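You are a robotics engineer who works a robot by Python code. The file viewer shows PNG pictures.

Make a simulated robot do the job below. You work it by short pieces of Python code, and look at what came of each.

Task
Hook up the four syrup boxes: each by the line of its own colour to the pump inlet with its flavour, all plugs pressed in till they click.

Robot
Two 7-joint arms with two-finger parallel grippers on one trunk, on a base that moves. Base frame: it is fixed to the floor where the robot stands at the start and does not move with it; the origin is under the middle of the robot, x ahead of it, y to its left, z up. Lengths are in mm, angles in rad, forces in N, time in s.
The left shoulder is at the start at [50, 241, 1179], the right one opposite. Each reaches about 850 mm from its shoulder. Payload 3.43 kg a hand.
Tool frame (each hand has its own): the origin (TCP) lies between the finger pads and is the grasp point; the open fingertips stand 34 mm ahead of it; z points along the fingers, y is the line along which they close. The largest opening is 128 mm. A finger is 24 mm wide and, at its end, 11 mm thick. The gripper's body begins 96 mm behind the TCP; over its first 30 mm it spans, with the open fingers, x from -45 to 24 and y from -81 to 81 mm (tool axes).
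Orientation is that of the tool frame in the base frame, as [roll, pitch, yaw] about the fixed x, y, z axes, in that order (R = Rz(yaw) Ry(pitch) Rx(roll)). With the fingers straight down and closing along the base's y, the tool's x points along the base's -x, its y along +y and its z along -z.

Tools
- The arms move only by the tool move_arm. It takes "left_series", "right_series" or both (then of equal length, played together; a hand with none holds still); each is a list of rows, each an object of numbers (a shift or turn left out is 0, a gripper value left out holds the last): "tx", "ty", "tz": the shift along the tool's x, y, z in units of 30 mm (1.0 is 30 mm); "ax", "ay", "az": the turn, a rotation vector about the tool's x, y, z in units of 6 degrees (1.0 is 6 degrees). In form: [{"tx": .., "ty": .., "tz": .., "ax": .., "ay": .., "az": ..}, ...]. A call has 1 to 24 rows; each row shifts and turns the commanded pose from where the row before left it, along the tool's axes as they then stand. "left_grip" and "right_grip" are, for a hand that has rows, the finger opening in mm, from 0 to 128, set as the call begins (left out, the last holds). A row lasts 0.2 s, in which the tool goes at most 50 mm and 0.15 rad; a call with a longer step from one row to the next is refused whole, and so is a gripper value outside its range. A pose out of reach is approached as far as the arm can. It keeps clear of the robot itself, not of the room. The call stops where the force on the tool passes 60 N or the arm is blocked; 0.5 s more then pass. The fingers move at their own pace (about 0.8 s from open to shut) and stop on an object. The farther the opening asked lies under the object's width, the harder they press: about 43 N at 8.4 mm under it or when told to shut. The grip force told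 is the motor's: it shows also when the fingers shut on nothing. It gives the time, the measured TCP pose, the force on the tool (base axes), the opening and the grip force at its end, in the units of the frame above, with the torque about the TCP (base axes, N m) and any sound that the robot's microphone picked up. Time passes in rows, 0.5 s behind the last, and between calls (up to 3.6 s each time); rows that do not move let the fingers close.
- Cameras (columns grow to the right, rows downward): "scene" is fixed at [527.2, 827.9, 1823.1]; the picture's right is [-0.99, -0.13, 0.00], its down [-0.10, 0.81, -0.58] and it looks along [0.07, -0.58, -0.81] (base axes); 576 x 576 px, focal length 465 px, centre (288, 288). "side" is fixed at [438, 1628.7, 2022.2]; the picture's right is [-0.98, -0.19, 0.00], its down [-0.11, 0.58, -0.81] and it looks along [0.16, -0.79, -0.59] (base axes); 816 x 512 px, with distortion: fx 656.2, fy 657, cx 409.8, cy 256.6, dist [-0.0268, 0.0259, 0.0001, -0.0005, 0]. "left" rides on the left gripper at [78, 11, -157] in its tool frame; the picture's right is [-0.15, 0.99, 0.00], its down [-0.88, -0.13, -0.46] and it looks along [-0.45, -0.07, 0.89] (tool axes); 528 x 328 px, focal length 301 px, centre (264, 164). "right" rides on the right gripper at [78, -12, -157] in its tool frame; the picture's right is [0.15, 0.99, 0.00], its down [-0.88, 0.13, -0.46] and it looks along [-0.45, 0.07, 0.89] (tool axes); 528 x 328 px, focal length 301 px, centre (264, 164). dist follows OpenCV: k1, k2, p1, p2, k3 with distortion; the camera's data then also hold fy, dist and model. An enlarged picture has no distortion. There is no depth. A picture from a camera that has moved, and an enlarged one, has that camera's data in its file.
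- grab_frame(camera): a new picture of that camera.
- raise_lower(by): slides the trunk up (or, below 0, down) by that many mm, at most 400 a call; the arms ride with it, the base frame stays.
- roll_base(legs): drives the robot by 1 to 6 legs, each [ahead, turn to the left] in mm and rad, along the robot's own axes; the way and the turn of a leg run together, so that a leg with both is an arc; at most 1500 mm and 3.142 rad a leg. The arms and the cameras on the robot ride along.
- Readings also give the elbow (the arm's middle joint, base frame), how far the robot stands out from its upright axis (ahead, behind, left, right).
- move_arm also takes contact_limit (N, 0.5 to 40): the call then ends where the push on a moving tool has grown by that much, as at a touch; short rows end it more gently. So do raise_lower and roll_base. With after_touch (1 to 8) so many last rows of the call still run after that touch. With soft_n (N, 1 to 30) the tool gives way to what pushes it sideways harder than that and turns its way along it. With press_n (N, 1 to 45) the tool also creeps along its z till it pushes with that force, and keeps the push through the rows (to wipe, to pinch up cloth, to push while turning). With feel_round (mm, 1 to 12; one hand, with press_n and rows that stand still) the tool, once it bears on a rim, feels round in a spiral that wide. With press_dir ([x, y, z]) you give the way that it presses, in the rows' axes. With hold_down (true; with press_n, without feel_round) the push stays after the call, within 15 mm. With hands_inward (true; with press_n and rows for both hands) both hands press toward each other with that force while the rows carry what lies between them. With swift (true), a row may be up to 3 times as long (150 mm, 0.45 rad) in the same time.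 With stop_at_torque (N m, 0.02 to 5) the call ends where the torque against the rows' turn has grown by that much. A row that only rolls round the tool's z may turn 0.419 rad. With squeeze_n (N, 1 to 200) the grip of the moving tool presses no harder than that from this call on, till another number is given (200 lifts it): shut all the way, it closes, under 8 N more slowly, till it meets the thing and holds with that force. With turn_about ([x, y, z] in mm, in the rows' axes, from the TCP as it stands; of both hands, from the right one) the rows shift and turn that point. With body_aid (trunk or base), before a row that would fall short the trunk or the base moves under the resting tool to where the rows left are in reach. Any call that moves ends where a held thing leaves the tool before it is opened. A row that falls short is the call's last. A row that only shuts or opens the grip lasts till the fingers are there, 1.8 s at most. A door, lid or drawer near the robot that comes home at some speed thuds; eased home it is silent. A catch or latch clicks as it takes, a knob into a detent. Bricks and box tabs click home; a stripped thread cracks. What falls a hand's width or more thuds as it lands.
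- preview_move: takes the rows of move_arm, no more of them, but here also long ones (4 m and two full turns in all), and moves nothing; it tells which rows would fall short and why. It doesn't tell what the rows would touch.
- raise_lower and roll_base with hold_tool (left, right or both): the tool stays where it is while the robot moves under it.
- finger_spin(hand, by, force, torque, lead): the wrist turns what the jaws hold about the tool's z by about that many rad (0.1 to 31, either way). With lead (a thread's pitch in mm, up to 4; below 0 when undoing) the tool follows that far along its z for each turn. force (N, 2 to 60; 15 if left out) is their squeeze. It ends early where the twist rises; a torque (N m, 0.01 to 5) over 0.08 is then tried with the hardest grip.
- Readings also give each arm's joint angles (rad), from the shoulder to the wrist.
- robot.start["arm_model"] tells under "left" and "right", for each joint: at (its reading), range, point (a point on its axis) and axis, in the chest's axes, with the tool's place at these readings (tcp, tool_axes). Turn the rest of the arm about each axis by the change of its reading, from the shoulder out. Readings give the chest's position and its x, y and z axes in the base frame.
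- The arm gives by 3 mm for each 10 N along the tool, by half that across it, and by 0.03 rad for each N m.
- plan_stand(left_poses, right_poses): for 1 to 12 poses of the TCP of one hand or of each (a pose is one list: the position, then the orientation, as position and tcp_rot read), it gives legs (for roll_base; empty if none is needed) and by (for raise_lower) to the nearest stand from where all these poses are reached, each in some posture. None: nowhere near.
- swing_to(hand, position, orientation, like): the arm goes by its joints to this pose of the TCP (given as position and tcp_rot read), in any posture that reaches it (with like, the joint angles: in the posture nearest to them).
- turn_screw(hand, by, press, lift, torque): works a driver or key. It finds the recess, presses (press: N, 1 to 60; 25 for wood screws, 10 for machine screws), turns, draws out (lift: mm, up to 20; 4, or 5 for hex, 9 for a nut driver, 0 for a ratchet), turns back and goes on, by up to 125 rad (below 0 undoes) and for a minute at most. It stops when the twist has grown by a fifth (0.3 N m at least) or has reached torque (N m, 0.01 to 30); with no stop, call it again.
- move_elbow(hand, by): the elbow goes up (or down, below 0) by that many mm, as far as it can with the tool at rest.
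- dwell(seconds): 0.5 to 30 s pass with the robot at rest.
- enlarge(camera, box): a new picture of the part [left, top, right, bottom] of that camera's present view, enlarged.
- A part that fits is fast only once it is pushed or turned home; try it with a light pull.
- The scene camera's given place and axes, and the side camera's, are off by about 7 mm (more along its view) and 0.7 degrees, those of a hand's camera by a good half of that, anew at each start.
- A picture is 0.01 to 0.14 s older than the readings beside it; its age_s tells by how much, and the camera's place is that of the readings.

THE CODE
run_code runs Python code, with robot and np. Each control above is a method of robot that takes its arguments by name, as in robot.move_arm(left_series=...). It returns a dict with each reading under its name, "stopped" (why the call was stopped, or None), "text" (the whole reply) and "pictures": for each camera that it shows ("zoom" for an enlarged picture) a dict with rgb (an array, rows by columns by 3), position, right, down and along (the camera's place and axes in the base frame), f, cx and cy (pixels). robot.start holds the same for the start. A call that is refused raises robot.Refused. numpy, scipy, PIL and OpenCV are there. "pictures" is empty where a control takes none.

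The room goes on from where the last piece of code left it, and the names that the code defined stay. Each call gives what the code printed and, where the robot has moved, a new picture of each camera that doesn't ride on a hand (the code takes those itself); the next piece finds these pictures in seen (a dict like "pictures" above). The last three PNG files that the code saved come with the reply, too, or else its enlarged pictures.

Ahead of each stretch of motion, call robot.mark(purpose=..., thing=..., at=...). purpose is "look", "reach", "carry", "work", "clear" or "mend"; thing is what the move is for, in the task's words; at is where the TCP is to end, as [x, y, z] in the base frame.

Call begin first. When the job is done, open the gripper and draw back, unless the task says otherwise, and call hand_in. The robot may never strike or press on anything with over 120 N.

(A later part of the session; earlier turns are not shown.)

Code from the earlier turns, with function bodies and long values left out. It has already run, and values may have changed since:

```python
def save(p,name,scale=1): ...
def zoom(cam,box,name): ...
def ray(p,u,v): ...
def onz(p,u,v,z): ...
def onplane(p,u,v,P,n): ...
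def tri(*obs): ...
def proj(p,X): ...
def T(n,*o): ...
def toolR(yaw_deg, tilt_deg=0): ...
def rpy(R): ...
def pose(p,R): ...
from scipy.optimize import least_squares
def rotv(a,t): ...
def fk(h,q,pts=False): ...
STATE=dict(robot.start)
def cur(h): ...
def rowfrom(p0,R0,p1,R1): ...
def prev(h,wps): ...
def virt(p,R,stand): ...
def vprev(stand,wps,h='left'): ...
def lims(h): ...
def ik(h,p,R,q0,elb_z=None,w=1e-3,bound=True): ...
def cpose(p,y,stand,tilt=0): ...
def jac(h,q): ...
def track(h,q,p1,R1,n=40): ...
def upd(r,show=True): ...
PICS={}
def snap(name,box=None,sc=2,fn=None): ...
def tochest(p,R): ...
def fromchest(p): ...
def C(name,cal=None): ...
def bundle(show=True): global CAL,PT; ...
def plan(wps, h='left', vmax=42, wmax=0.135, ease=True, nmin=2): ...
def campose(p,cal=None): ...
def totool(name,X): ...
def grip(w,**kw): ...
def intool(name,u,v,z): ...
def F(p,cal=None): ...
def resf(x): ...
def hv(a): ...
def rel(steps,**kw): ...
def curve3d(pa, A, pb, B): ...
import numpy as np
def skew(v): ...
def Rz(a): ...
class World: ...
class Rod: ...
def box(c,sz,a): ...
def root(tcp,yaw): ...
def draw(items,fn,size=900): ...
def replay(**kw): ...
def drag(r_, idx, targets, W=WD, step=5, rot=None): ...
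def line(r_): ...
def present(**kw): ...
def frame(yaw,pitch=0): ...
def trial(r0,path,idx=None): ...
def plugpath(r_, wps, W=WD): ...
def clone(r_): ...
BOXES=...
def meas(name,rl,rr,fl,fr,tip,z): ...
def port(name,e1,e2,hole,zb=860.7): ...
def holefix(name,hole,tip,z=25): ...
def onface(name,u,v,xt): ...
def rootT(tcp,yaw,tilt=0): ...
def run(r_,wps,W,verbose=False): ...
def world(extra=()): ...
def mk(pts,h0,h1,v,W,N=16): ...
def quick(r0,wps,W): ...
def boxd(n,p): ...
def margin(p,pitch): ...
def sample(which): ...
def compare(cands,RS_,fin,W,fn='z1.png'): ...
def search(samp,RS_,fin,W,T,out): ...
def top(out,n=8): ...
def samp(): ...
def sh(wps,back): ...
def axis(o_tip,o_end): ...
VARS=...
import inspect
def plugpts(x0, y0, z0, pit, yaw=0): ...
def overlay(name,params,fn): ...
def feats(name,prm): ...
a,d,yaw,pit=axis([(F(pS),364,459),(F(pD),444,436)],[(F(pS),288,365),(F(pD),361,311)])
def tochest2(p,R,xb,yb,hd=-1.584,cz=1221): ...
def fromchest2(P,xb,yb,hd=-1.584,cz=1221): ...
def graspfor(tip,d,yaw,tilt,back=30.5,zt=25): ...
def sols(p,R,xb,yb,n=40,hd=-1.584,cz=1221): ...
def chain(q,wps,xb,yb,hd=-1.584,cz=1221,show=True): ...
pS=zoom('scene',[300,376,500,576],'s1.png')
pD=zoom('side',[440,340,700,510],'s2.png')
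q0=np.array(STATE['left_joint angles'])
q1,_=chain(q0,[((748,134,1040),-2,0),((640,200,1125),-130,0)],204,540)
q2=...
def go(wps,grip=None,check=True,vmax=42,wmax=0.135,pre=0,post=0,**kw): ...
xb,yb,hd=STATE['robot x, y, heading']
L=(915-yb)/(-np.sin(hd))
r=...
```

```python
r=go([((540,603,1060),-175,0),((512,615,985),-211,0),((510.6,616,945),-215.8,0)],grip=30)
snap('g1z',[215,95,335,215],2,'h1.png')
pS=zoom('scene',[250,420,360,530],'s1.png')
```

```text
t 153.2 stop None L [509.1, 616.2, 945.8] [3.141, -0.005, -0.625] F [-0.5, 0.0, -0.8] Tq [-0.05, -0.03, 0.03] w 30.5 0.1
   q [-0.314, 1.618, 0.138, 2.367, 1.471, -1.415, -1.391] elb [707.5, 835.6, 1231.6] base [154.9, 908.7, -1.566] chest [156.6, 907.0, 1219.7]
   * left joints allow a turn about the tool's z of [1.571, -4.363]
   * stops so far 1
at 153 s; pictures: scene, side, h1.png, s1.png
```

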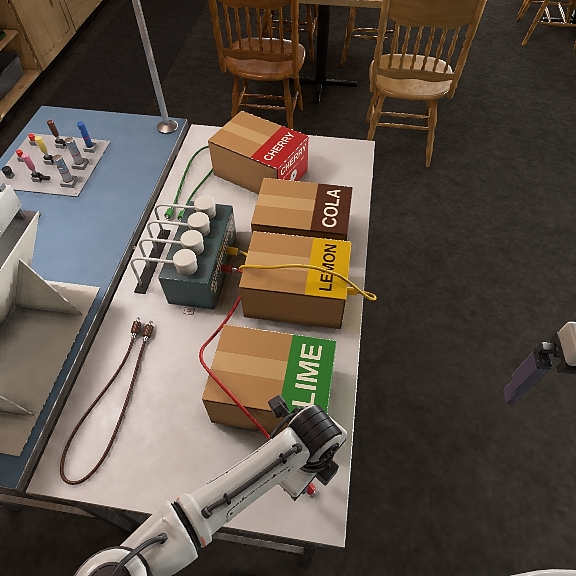

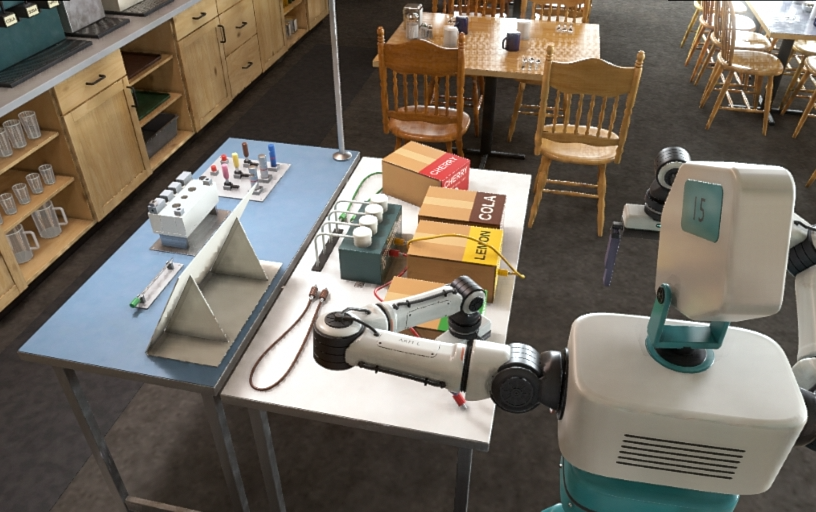

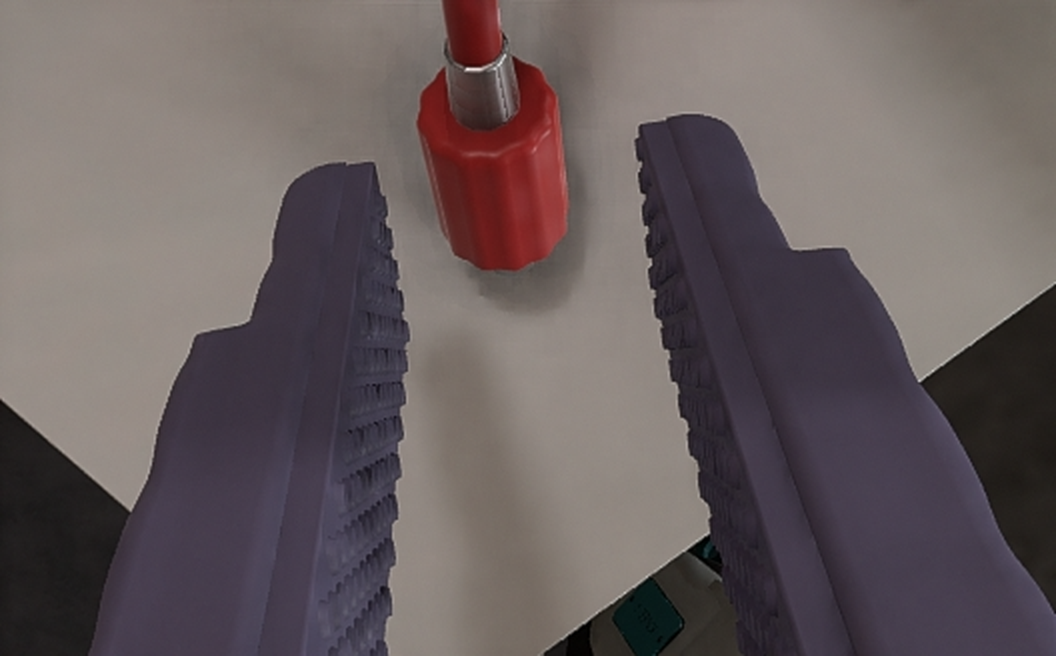

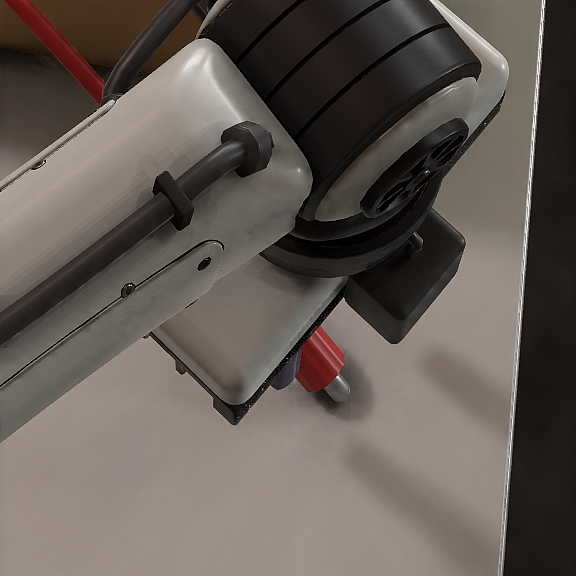

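```python
t=totool('g1z',a);_,_,Rt,tp=campose(PICS['g1z']);dt=Rt.T@d
print(t,np.degrees(np.arcsin(dt[2])),np.degrees(np.arctan2(dt[1],-dt[0])))
overlay('g1z',[((*t,np.degrees(np.arcsin(dt[2])),np.degrees(np.arctan2(dt[1],-dt[0]))),'cyan')],'h1.png')
```

```text
[-23.5   -1.21  83.6 ] 36.07126745443716 -0.04354831939543134
at 153 s; pictures: h1.png
```

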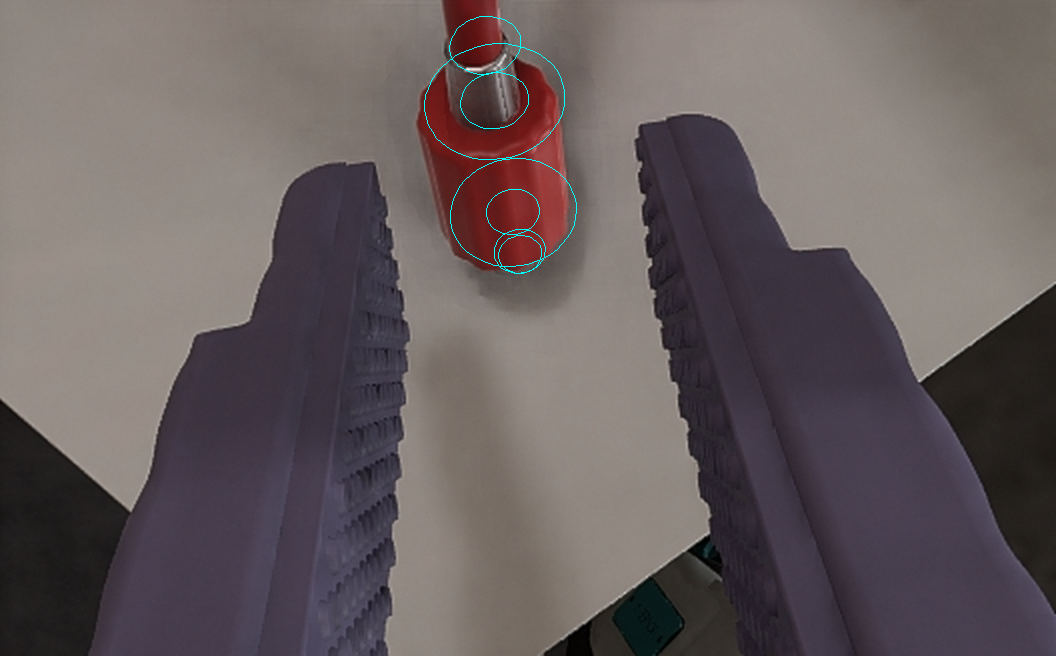

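```python
r=rel([(0.6,-1.2,14),(0.4,-0.8,16),(0,0,7.8)])
r=grip(0,squeeze_n=7)
snap('g2z',[215,115,335,205],2,'h1.png')
robot.mark(purpose='work',thing='roll the second red plug flat in the fingers',at=[519,610,896])
r=rel([(1.6,0,1.7),(2.6,0,2.7),(2.6,0,2.9),(2.4,0,3.0),(1.2,0,2.6),(0,0,0)],contact_limit=14)
snap('g3z',[215,115,335,205],2,'h2.png')
overlay('g3z',[((-30.7,-.5,25.5,0),'cyan')],'h2.png')
```

```text
t 154.4 stop None L [511.2, 616.5, 907.2] [3.141, -0.005, -0.627] F [-0.1, 0.0, 0.4] Tq [0.01, 0.0, -0.03] w 30.5 0.1
   q [-0.497, 1.728, 0.134, 2.337, 1.408, -1.211, -1.36] elb [702.9, 817.4, 1248.9] base [154.9, 908.7, -1.566] chest [156.1, 906.5, 1216.2]
   * left joints allow a turn about the tool's z of [1.571, -4.363]
   * stops so far 1
t 156.0 stop None L [511.1, 616.4, 907.2] [3.141, -0.005, -0.627] F [0.0, 1.0, -0.5] Tq [0.02, 0.02, -0.01] w 18.3 4.8
   q [-0.497, 1.728, 0.134, 2.337, 1.408, -1.211, -1.36] elb [702.9, 817.4, 1248.9] base [154.9, 908.7, -1.566] chest [156.0, 906.4, 1216.2]
   * left_mean force [-0.22, -0.01, 0.12]
   * right_mean force [0.05, 0.08, 0.02]
   * left joints allow a turn about the tool's z of [1.571, -4.363]
   * stops so far 1
t 157.5 stop None L [520.9, 609.3, 897.0] [3.141, -0.003, -0.627] F [-0.6, 1.1, 5.6] Tq [0.08, 0.08, 0.01] w 18.9 5.1
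   q [-0.553, 1.747, 0.145, 2.285, 1.407, -1.161, -1.398] elb [702.7, 814.0, 1251.6] base [154.9, 908.7, -1.566] chest [155.7, 906.8, 1216.3]
   * left joints allow a turn about the tool's z of [1.571, -4.363]
   * stops so far 1
at 158 s; pictures: scene, side, h1.png, h2.png
```

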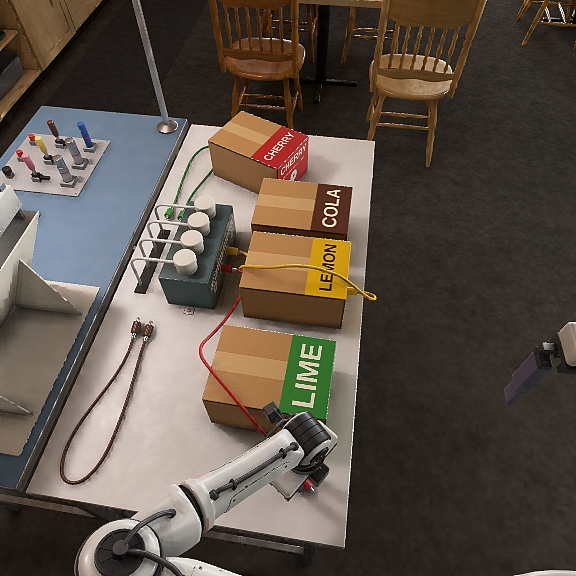

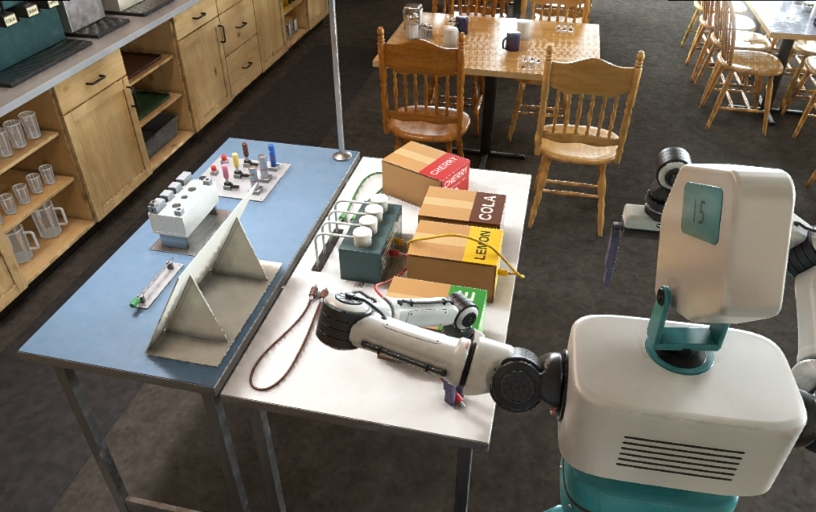

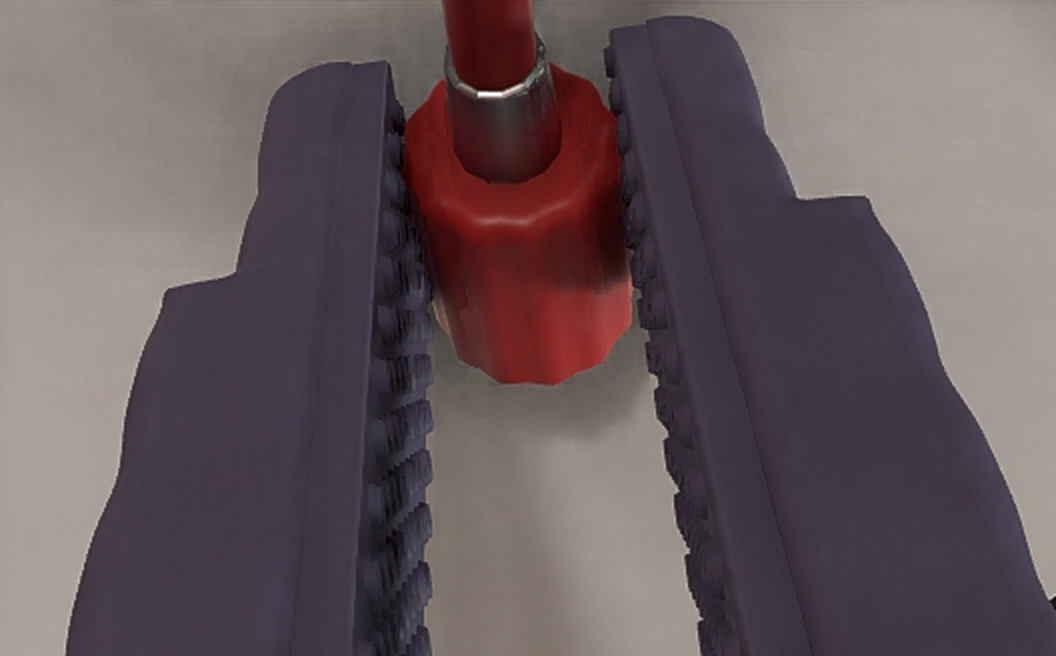

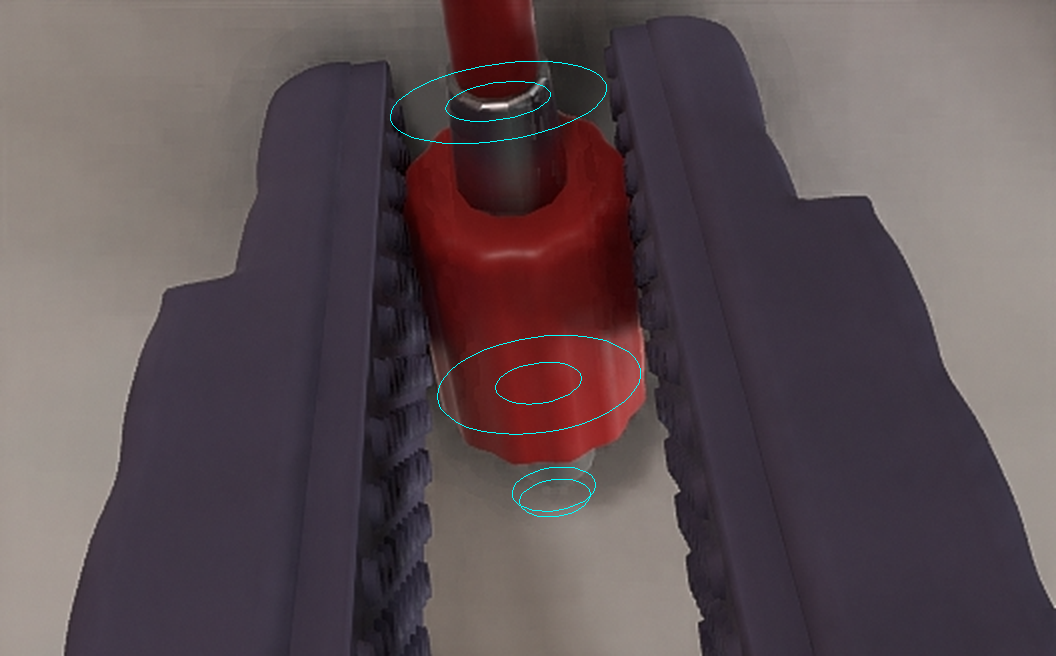

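```python
def fitplug(name,obs,z0=None,x0=(-30,30,20),zprior=None):
    # obs: dict of feature rows; zprior=(depth of lowest point below TCP along tool z, weight)
    def f(x):
        ft=feats(name,(x[0],-.6,x[1],x[2]));e=[ft[k]-v for k,v in obs.items()]
        if zprior: e.append(zprior[1]*(max(r[:,2].max() for r in plugpts(x[0],-.6,x[1],x[2]))-zprior[0]))
        return e
    s=least_squares(f,x0);print(s.x,np.round(s.fun,1));return s.x
# calibration of the features on a plug known to lie flat (e3z): model minus picture
print(feats('e3z',(-30.7,-.5,25.8,0)))
x=fitplug('g2z',dict(front=385,reartop=228,ferbase=184,ferend=97),zprior=(907.2-860.4,8))
x=fitplug('g3z',dict(front=465,reartop=260,ferbase=216,ferend=108,tipend=510),zprior=(897-860.4,8))
overlay('g3z',[((x[0],-.6,x[1],x[2]),'cyan')],'h2.png')
```

```text
{'tipend': np.float64(515.1350057534762), 'front': np.float64(432.63898669432143), 'reartop': np.float64(142.4396882411703), 'rearbot': np.float64(60.37908633884575), 'ferbase': np.float64(120.00608175006204), 'ferend': np.float64(-14.407539021140508), 'wfront': np.float64(203.16438011476572)}
[-25.41  43.99  33.91] [ 0.9  1.6 -3.6  1.1  0.1]
[-32.33  32.09  20.34] [ 7.9 -2.4 -0.2 -0.2 -5.   0.4]
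at 158 s; pictures: h2.png
```

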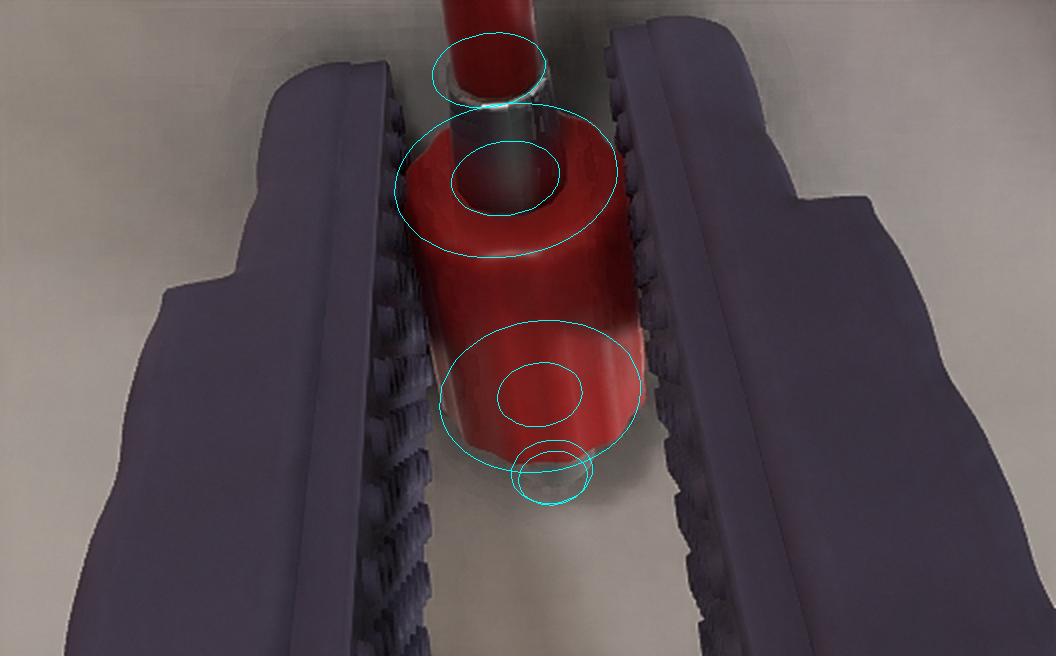

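```python
for n in ['RED','BRN','GRN','YLINE']:
    A=np.array(globals()[n]);print(n,A.shape,'len',np.linalg.norm(np.diff(A[:,:3],axis=0),axis=1).sum());print(A[[0,1,2,-3,-2,-1]])
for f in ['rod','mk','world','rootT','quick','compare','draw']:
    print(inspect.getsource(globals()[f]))
print(VARS,BOXES)
```

```text
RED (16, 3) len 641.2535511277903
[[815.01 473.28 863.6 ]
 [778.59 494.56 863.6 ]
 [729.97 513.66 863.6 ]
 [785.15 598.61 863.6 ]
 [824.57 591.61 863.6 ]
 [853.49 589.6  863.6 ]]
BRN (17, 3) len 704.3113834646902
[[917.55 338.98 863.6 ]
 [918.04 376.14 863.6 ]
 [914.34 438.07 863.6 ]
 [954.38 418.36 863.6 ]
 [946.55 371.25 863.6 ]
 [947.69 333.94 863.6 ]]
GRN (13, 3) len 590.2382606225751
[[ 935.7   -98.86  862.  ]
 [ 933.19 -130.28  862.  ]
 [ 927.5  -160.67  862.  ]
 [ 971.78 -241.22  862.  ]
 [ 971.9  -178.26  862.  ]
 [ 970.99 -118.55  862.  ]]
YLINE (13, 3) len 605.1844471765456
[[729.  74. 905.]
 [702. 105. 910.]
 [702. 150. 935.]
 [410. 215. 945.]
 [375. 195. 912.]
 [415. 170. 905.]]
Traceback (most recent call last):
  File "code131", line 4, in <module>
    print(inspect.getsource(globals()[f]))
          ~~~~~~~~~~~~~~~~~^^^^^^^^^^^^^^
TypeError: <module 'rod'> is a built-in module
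at 158 s; pictures: none, as the robot has not moved
```

```python
r=grip(0,squeeze_n=200)
snap('g4z',[215,115,335,205],2,'h2.png')
robot.mark(purpose='carry',thing='second red plug to the cherry box port',at=[590,-213,928])
r=go([((528,603,965),146,2),((560,575,1075),170,8),((615,490,1150),210,16),((655,420,1170),245,22)],wmax=0.125)
zoom('scene',[130,190,390,520],'s1.png')
```

```text
t 158.3 stop None L [521.6, 608.2, 895.1] [-3.14, 0.0, -0.628] F [0.1, 0.3, 3.4] Tq [0.02, 0.01, -0.02] w 17.4 36.1
   q [-0.553, 1.747, 0.143, 2.281, 1.41, -1.159, -1.401] elb [702.7, 814.0, 1251.6] base [154.9, 908.7, -1.566] chest [155.8, 906.5, 1216.2]
   * left_mean force [-0.86, 0.23, 3.81]
   * right_mean force [-0.1, -0.04, 0.09]
   * left joints allow a turn about the tool's z of [1.571, -4.363]
   * stops so far 1
t 162.7 stop None L [653.7, 424.0, 1170.5] [-3.141, 0.389, 1.136] F [-0.2, -0.4, 0.1] Tq [-0.05, 0.04, -0.03] w 17.6 36.9
   q [-0.325, 1.983, 0.429, 1.426, 2.103, -1.339, -0.419] elb [682.3, 803.0, 1344.2] base [154.9, 908.7, -1.566] chest [157.2, 905.9, 1225.4]
   * left joints allow a turn about the tool's z of [2.618, -3.84]
   * stops so far 1
at 163 s; pictures: scene, side, h2.png, s1.png
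```

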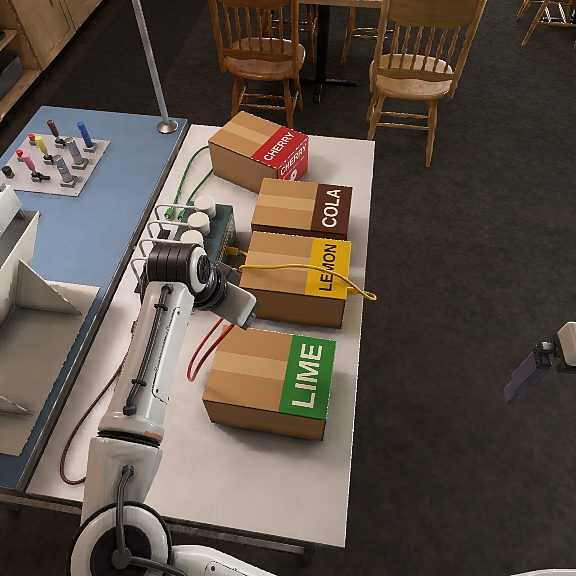

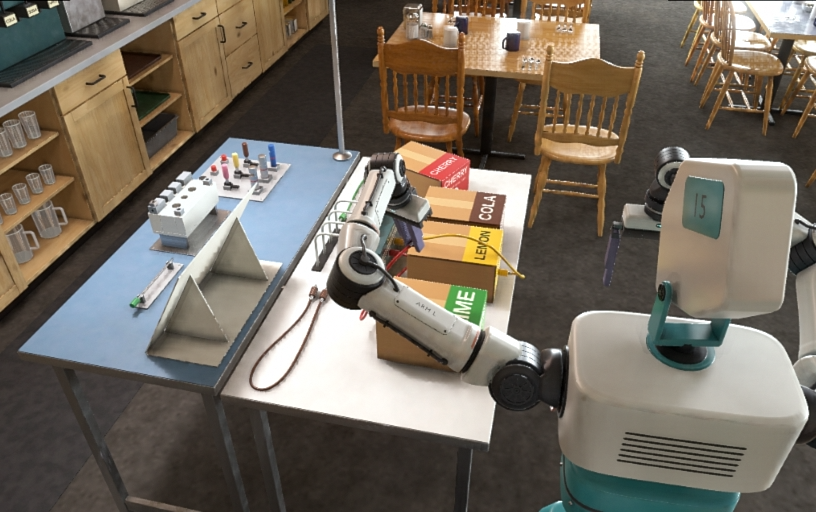

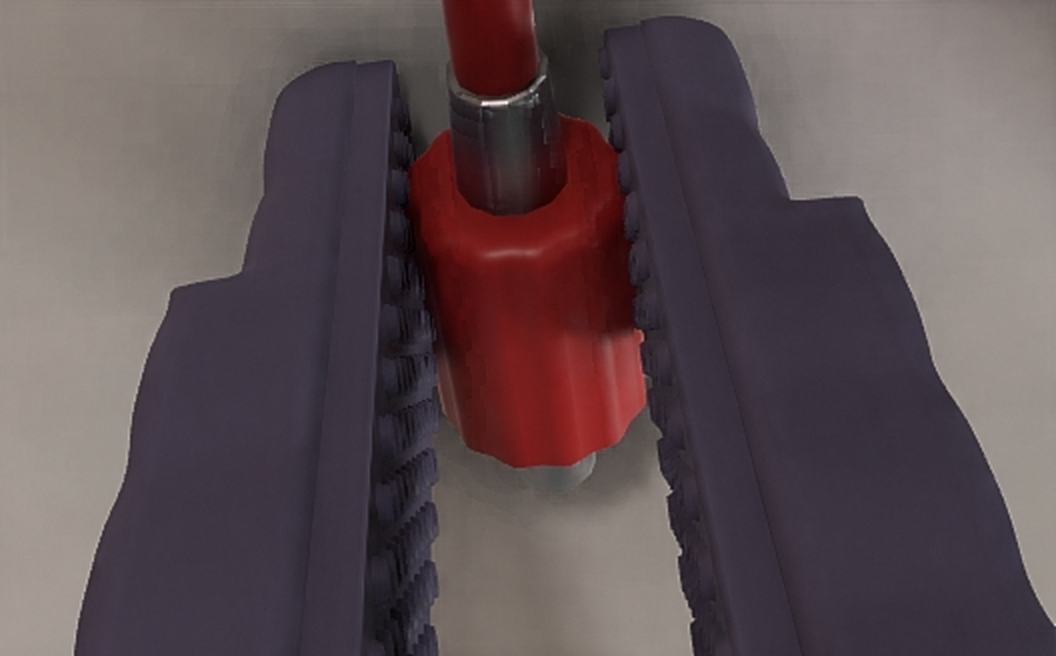

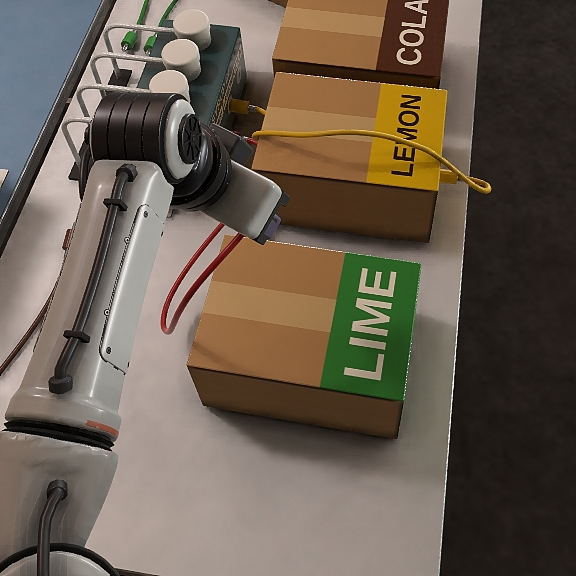

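```python
r=upd(robot.roll_base(legs=[[400,0]]))
zoom('scene',[130,130,390,390],'s1.png');zoom('side',[330,150,530,330],'s2.png');snap('g5',None,2,'h1.png')
```

```text
t 169.8 stop None L [659.6, 36.6, 1170.8] [-3.141, 0.388, 1.141] F [0.4, 0.4, 0.2] Tq [-0.03, 0.0, 0.03] w 17.6 37.1
   q [-0.325, 1.984, 0.428, 1.426, 2.103, -1.34, -0.417] elb [683.9, 415.1, 1347.0] base [159.3, 514.5, -1.558] chest [161.0, 519.0, 1224.5]
   * stops so far 1
at 170 s; pictures: scene, side, s1.png, s2.png, h1.png
```

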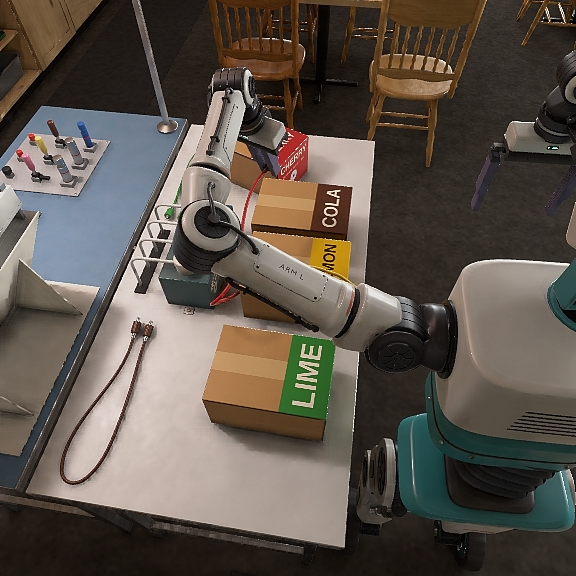

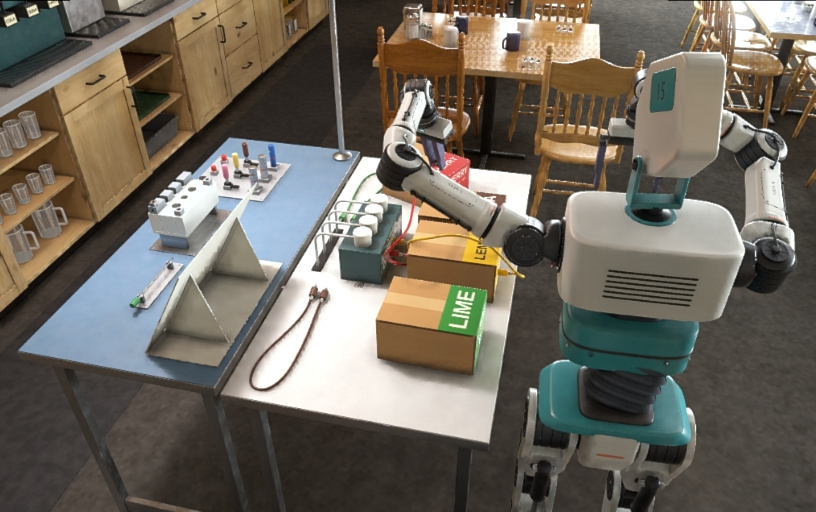

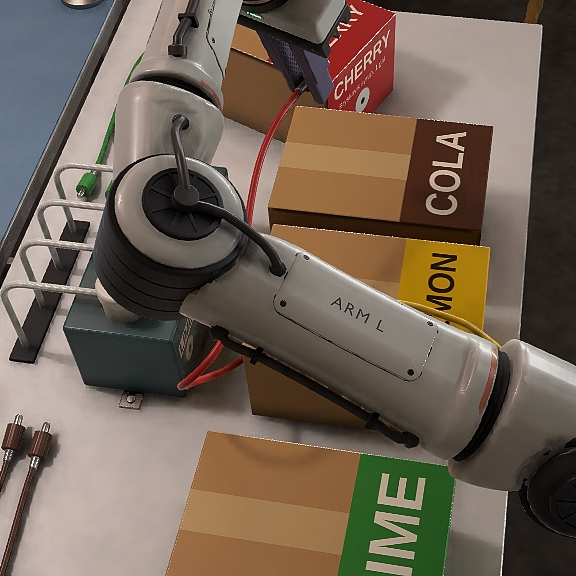

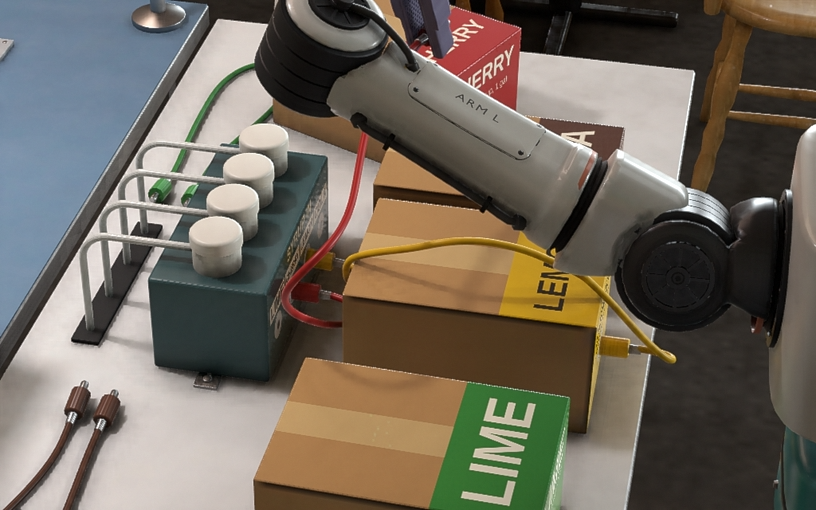

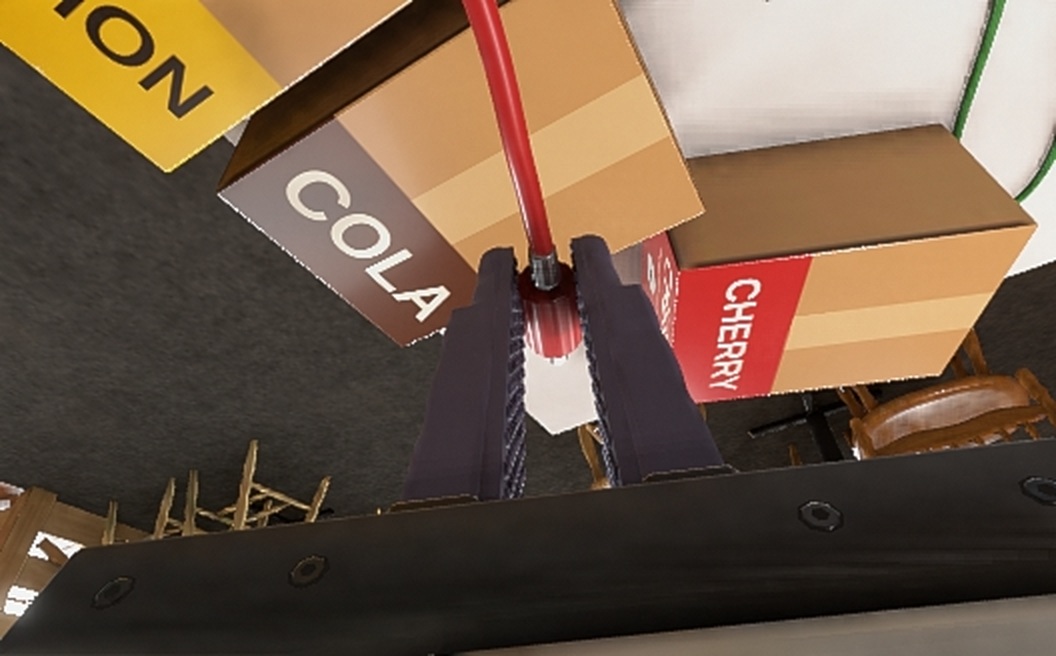

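```python
r=upd(robot.roll_base(legs=[[185,0]]))
zoom('scene',[130,130,390,390],'s1.png');zoom('side',[330,150,530,330],'s2.png');snap('g6',None,2,'h1.png')
```

```text
t 172.1 stop None L [661.5, -152.5, 1170.4] [-3.14, 0.385, 1.141] F [-0.5, 0.5, 0.4] Tq [0.02, 0.03, 0.03] w 17.3 37.2
   q [-0.325, 1.984, 0.428, 1.426, 2.105, -1.342, -0.417] elb [685.7, 224.6, 1343.7] base [162.3, 330.5, -1.556] chest [161.8, 328.4, 1224.2]
   * stops so far 1
at 173 s; pictures: scene, side, s1.png, s2.png, h1.png
```

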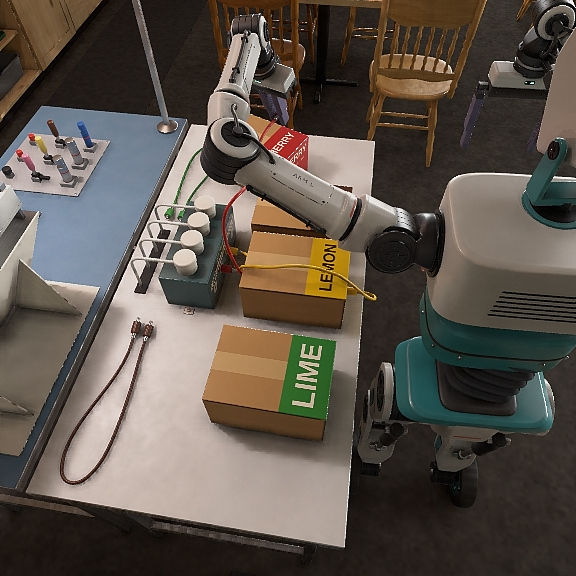

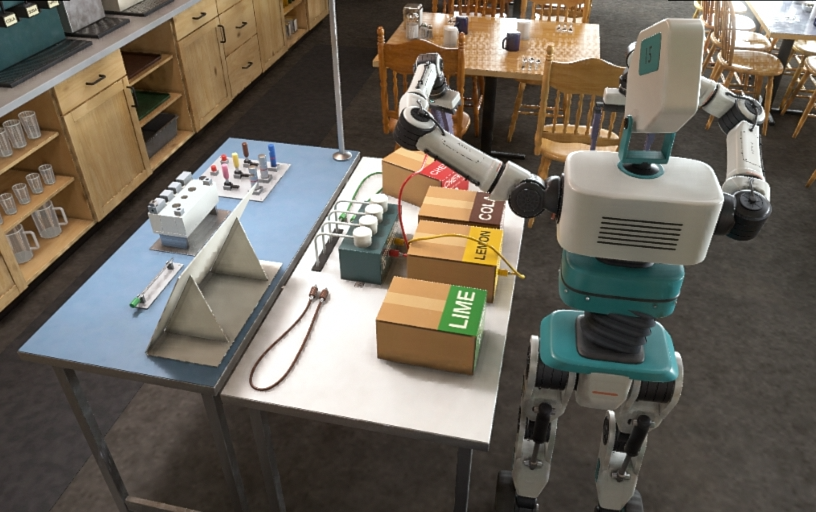

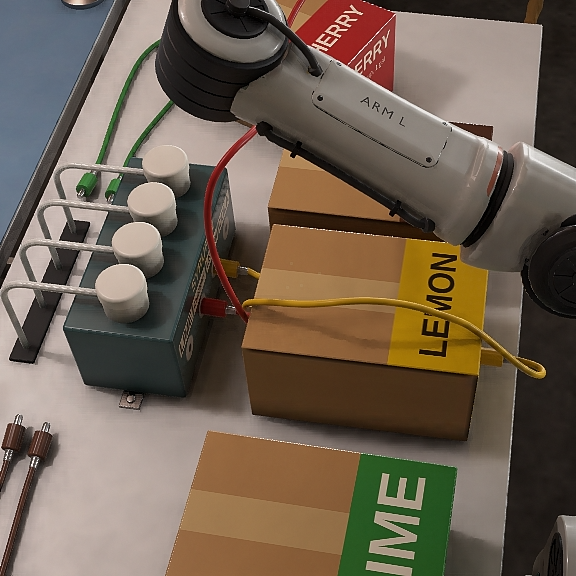

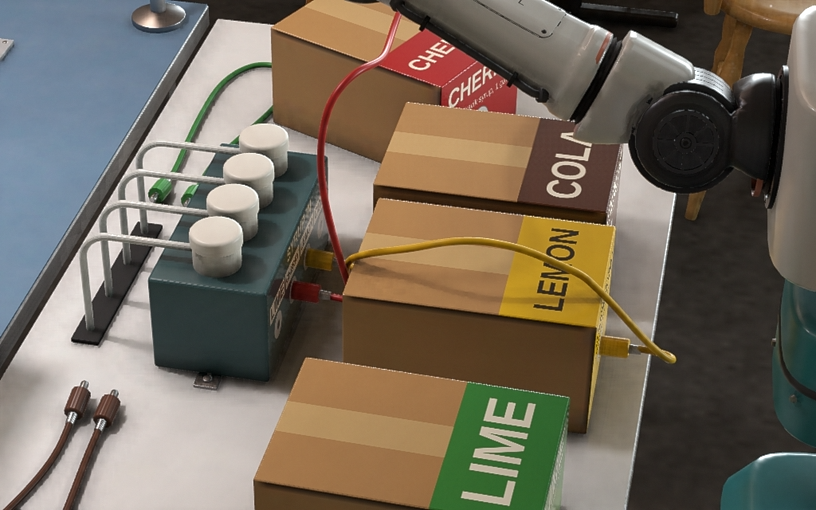

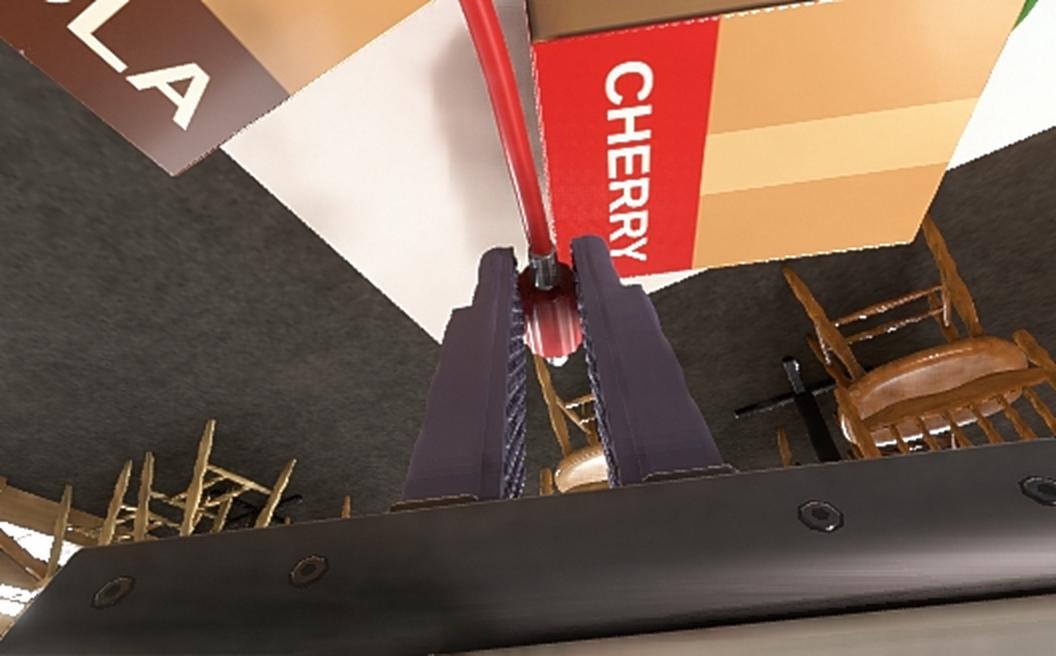

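```python
def tcpfor(tip,yaw,tilt,tt): return np.array(tip,float)-toolR(yaw,tilt)@np.array(tt)
TT=np.array([-32.3,-.6,32.]);h,l=hv(-25)
P=tcpfor(np.array([631,-234,906.])-25*h,-25,20.5,TT);print(P)
r=go([((595,-185,1100),288,21),((566,-203,1000),326,20.5),(P,335,20.5)],wmax=0.115,vmax=36)
snap('g7',None,2,'h1.png');snap('g7z',[215,115,335,205],2,'h2.png')
zoom('scene',[180,90,380,290],'s1.png')
```

```text
[ 571.02 -205.37  924.66]
t 176.4 stop None L [569.0, -204.7, 924.8] [-3.132, 0.355, 2.704] F [0.1, 0.5, 2.5] Tq [0.11, 0.11, -0.1] w 17.6 37.0
   q [-1.094, 2.47, 0.527, 1.539, 1.632, -0.965, 1.874] elb [594.8, 55.5, 1321.1] base [165.1, 329.9, -1.56] chest [162.4, 328.6, 1223.4]
   * left joints allow a turn about the tool's z of [4.887, -1.047]
   * stops so far 1
at 176 s; pictures: scene, side, h1.png, h2.png, s1.png
```

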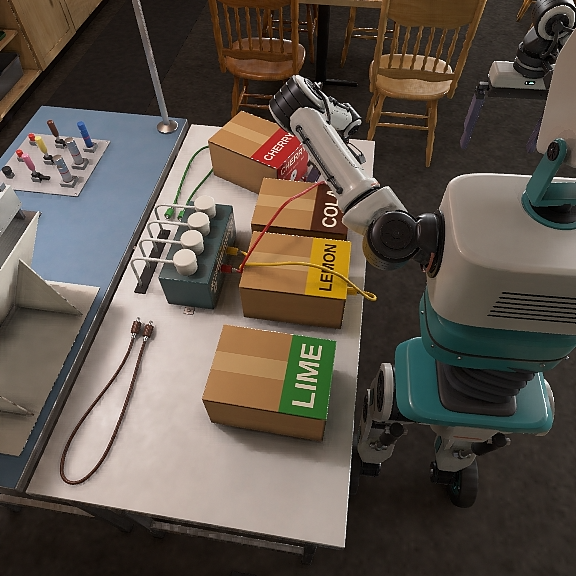

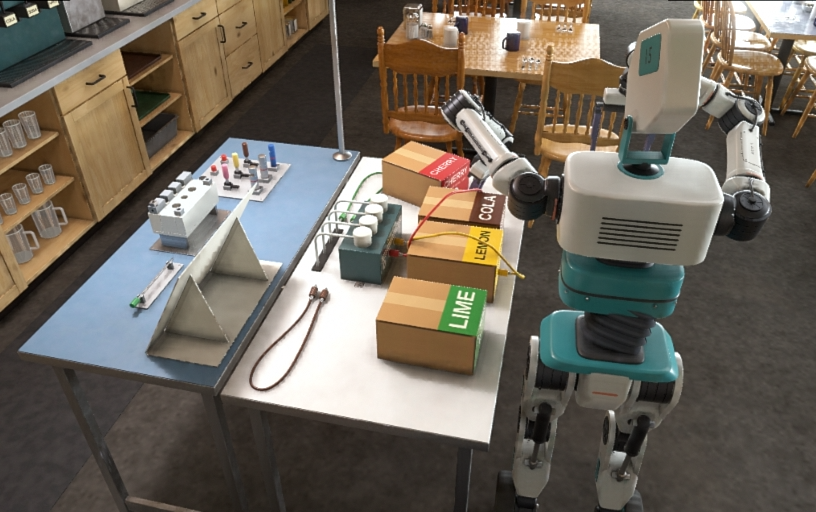

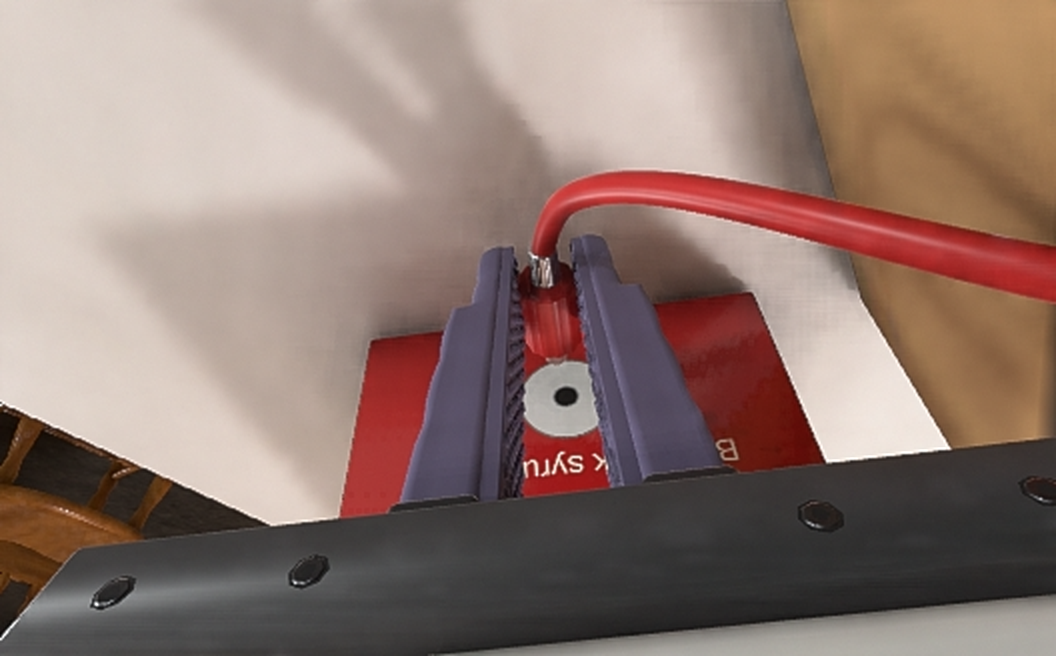

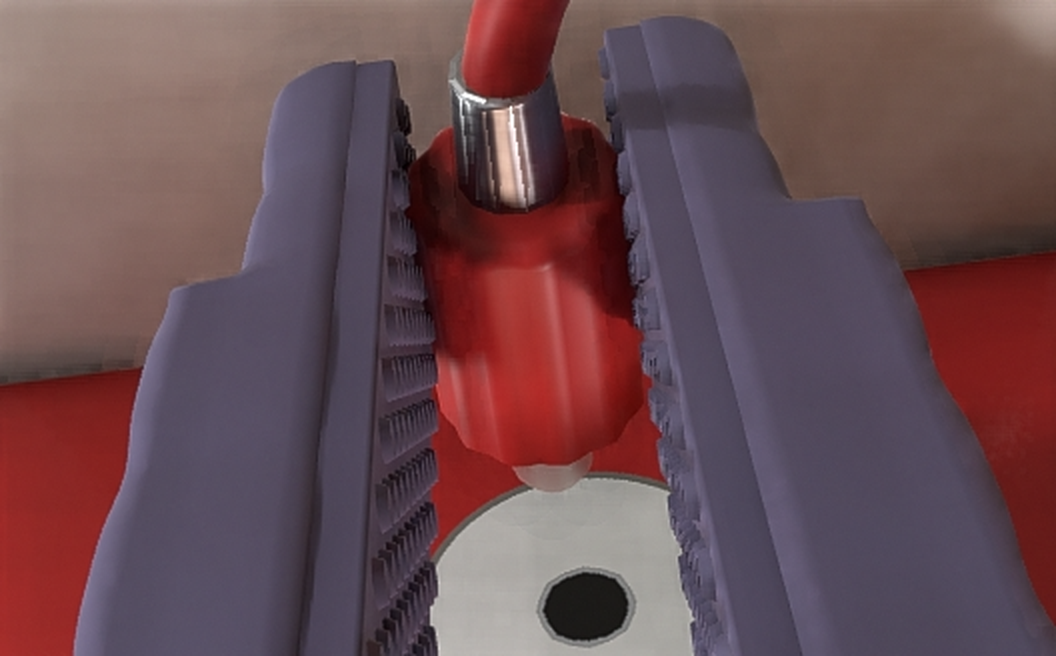

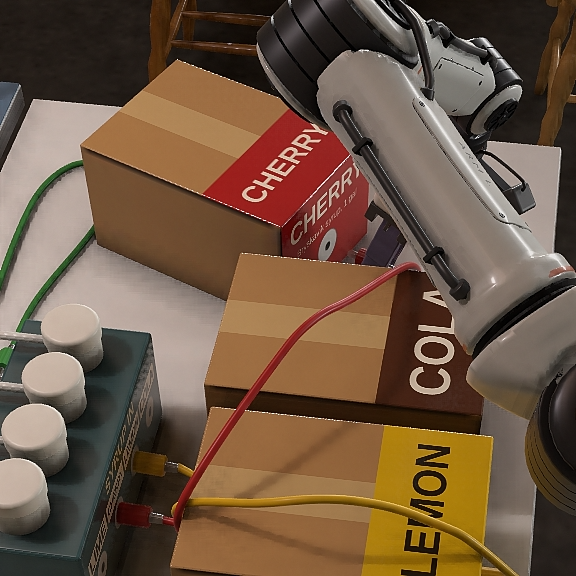

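```python
X,hd=port('g7',(371,341),(753,292),(566,396))
X2,hd2=port('g7z',(0,386),(1056,251),(586.5,606.5))
print(onz(C('g7z'),586.5,606.5,905))
for zp in (None,(895.1-860.4,8),(897-860.4,8)):
    x=fitplug('g7z',dict(front=465+3,reartop=262,ferbase=212,ferend=104,tipend=492-5),zprior=zp)
print(fitplug('e3z',dict(front=430+3,reartop=140,ferbase=116,tipend=523-5),zprior=(896.2-860.4,8)))
pb=zoom('scene',[270,150,330,210],'s1.png')
snap('g7y',[250,125,310,190],2,'h1.png')
# same measure on the lemon port, where the good press was made at TCP z 929.3
print(port('d9z',(0,347),(960,220),(560,480)))
```

```text
[ 593.96 -309.44  860.7 ] [ 665.82 -156.28  860.7 ] heading -25.13 port [ 629.81 -233.02  903.59]
[ 600.28 -294.87  860.7 ] [ 654.94 -178.59  860.7 ] heading -25.18 port [ 629.44 -232.83  904.08]
[ 628.31 -232.27  905.  ]
[-23.33  20.75  26.32] [-0.1  0.2 -0.3  0.1  0.1]
[-29.74  30.84  23.3 ] [-4.  -4.2  1.   4.   2.9 -0.6]
[-30.85  32.58  22.76] [-4.6 -4.9  1.3  4.6  3.3 -0.7]
[-30.76  25.26  -1.45] [-0.7 -1.2  1.8  0.  -0.2]
[-30.76  25.26  -1.45]
[456.6  105.83 860.7 ] [460.03 215.24 860.7 ] heading -1.80 port [458.55 167.98 904.77]
(array([458.55, 167.98, 904.77]), np.float64(-1.7965116430439296))
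at 176 s; pictures: s1.png, h1.png
```

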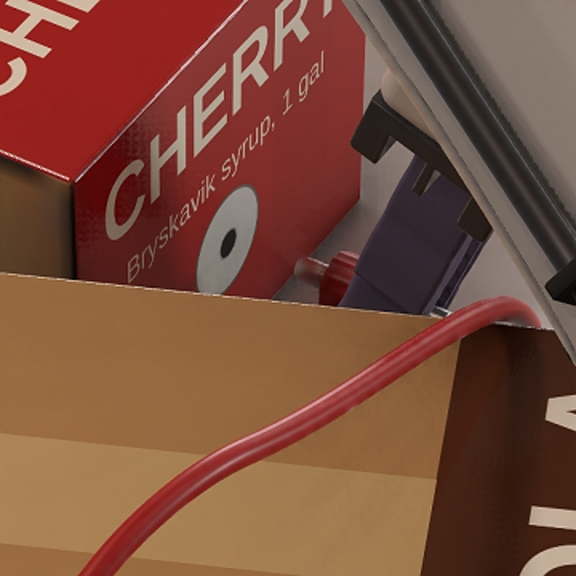

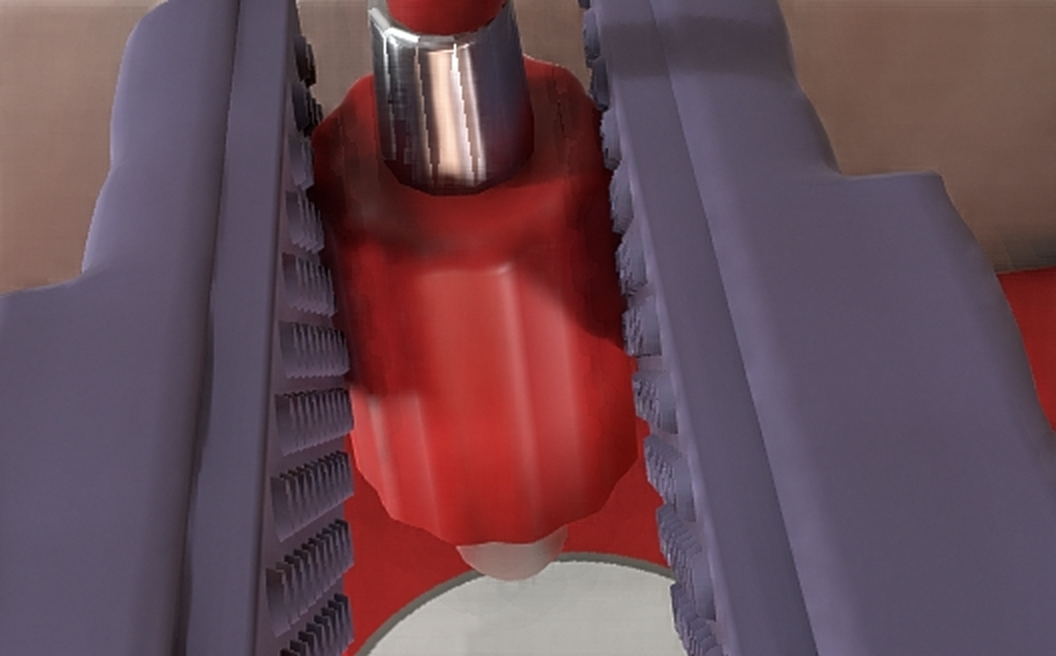

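```python
pb=zoom('scene',[292,168,322,188],'s1.png');print(pb['rgb'].shape,pb['cx'],pb['cy'],pb['f'])
```

```text
(576, 576, 3) -16.0 2048.0 7434.8
at 176 s; pictures: s1.png
```

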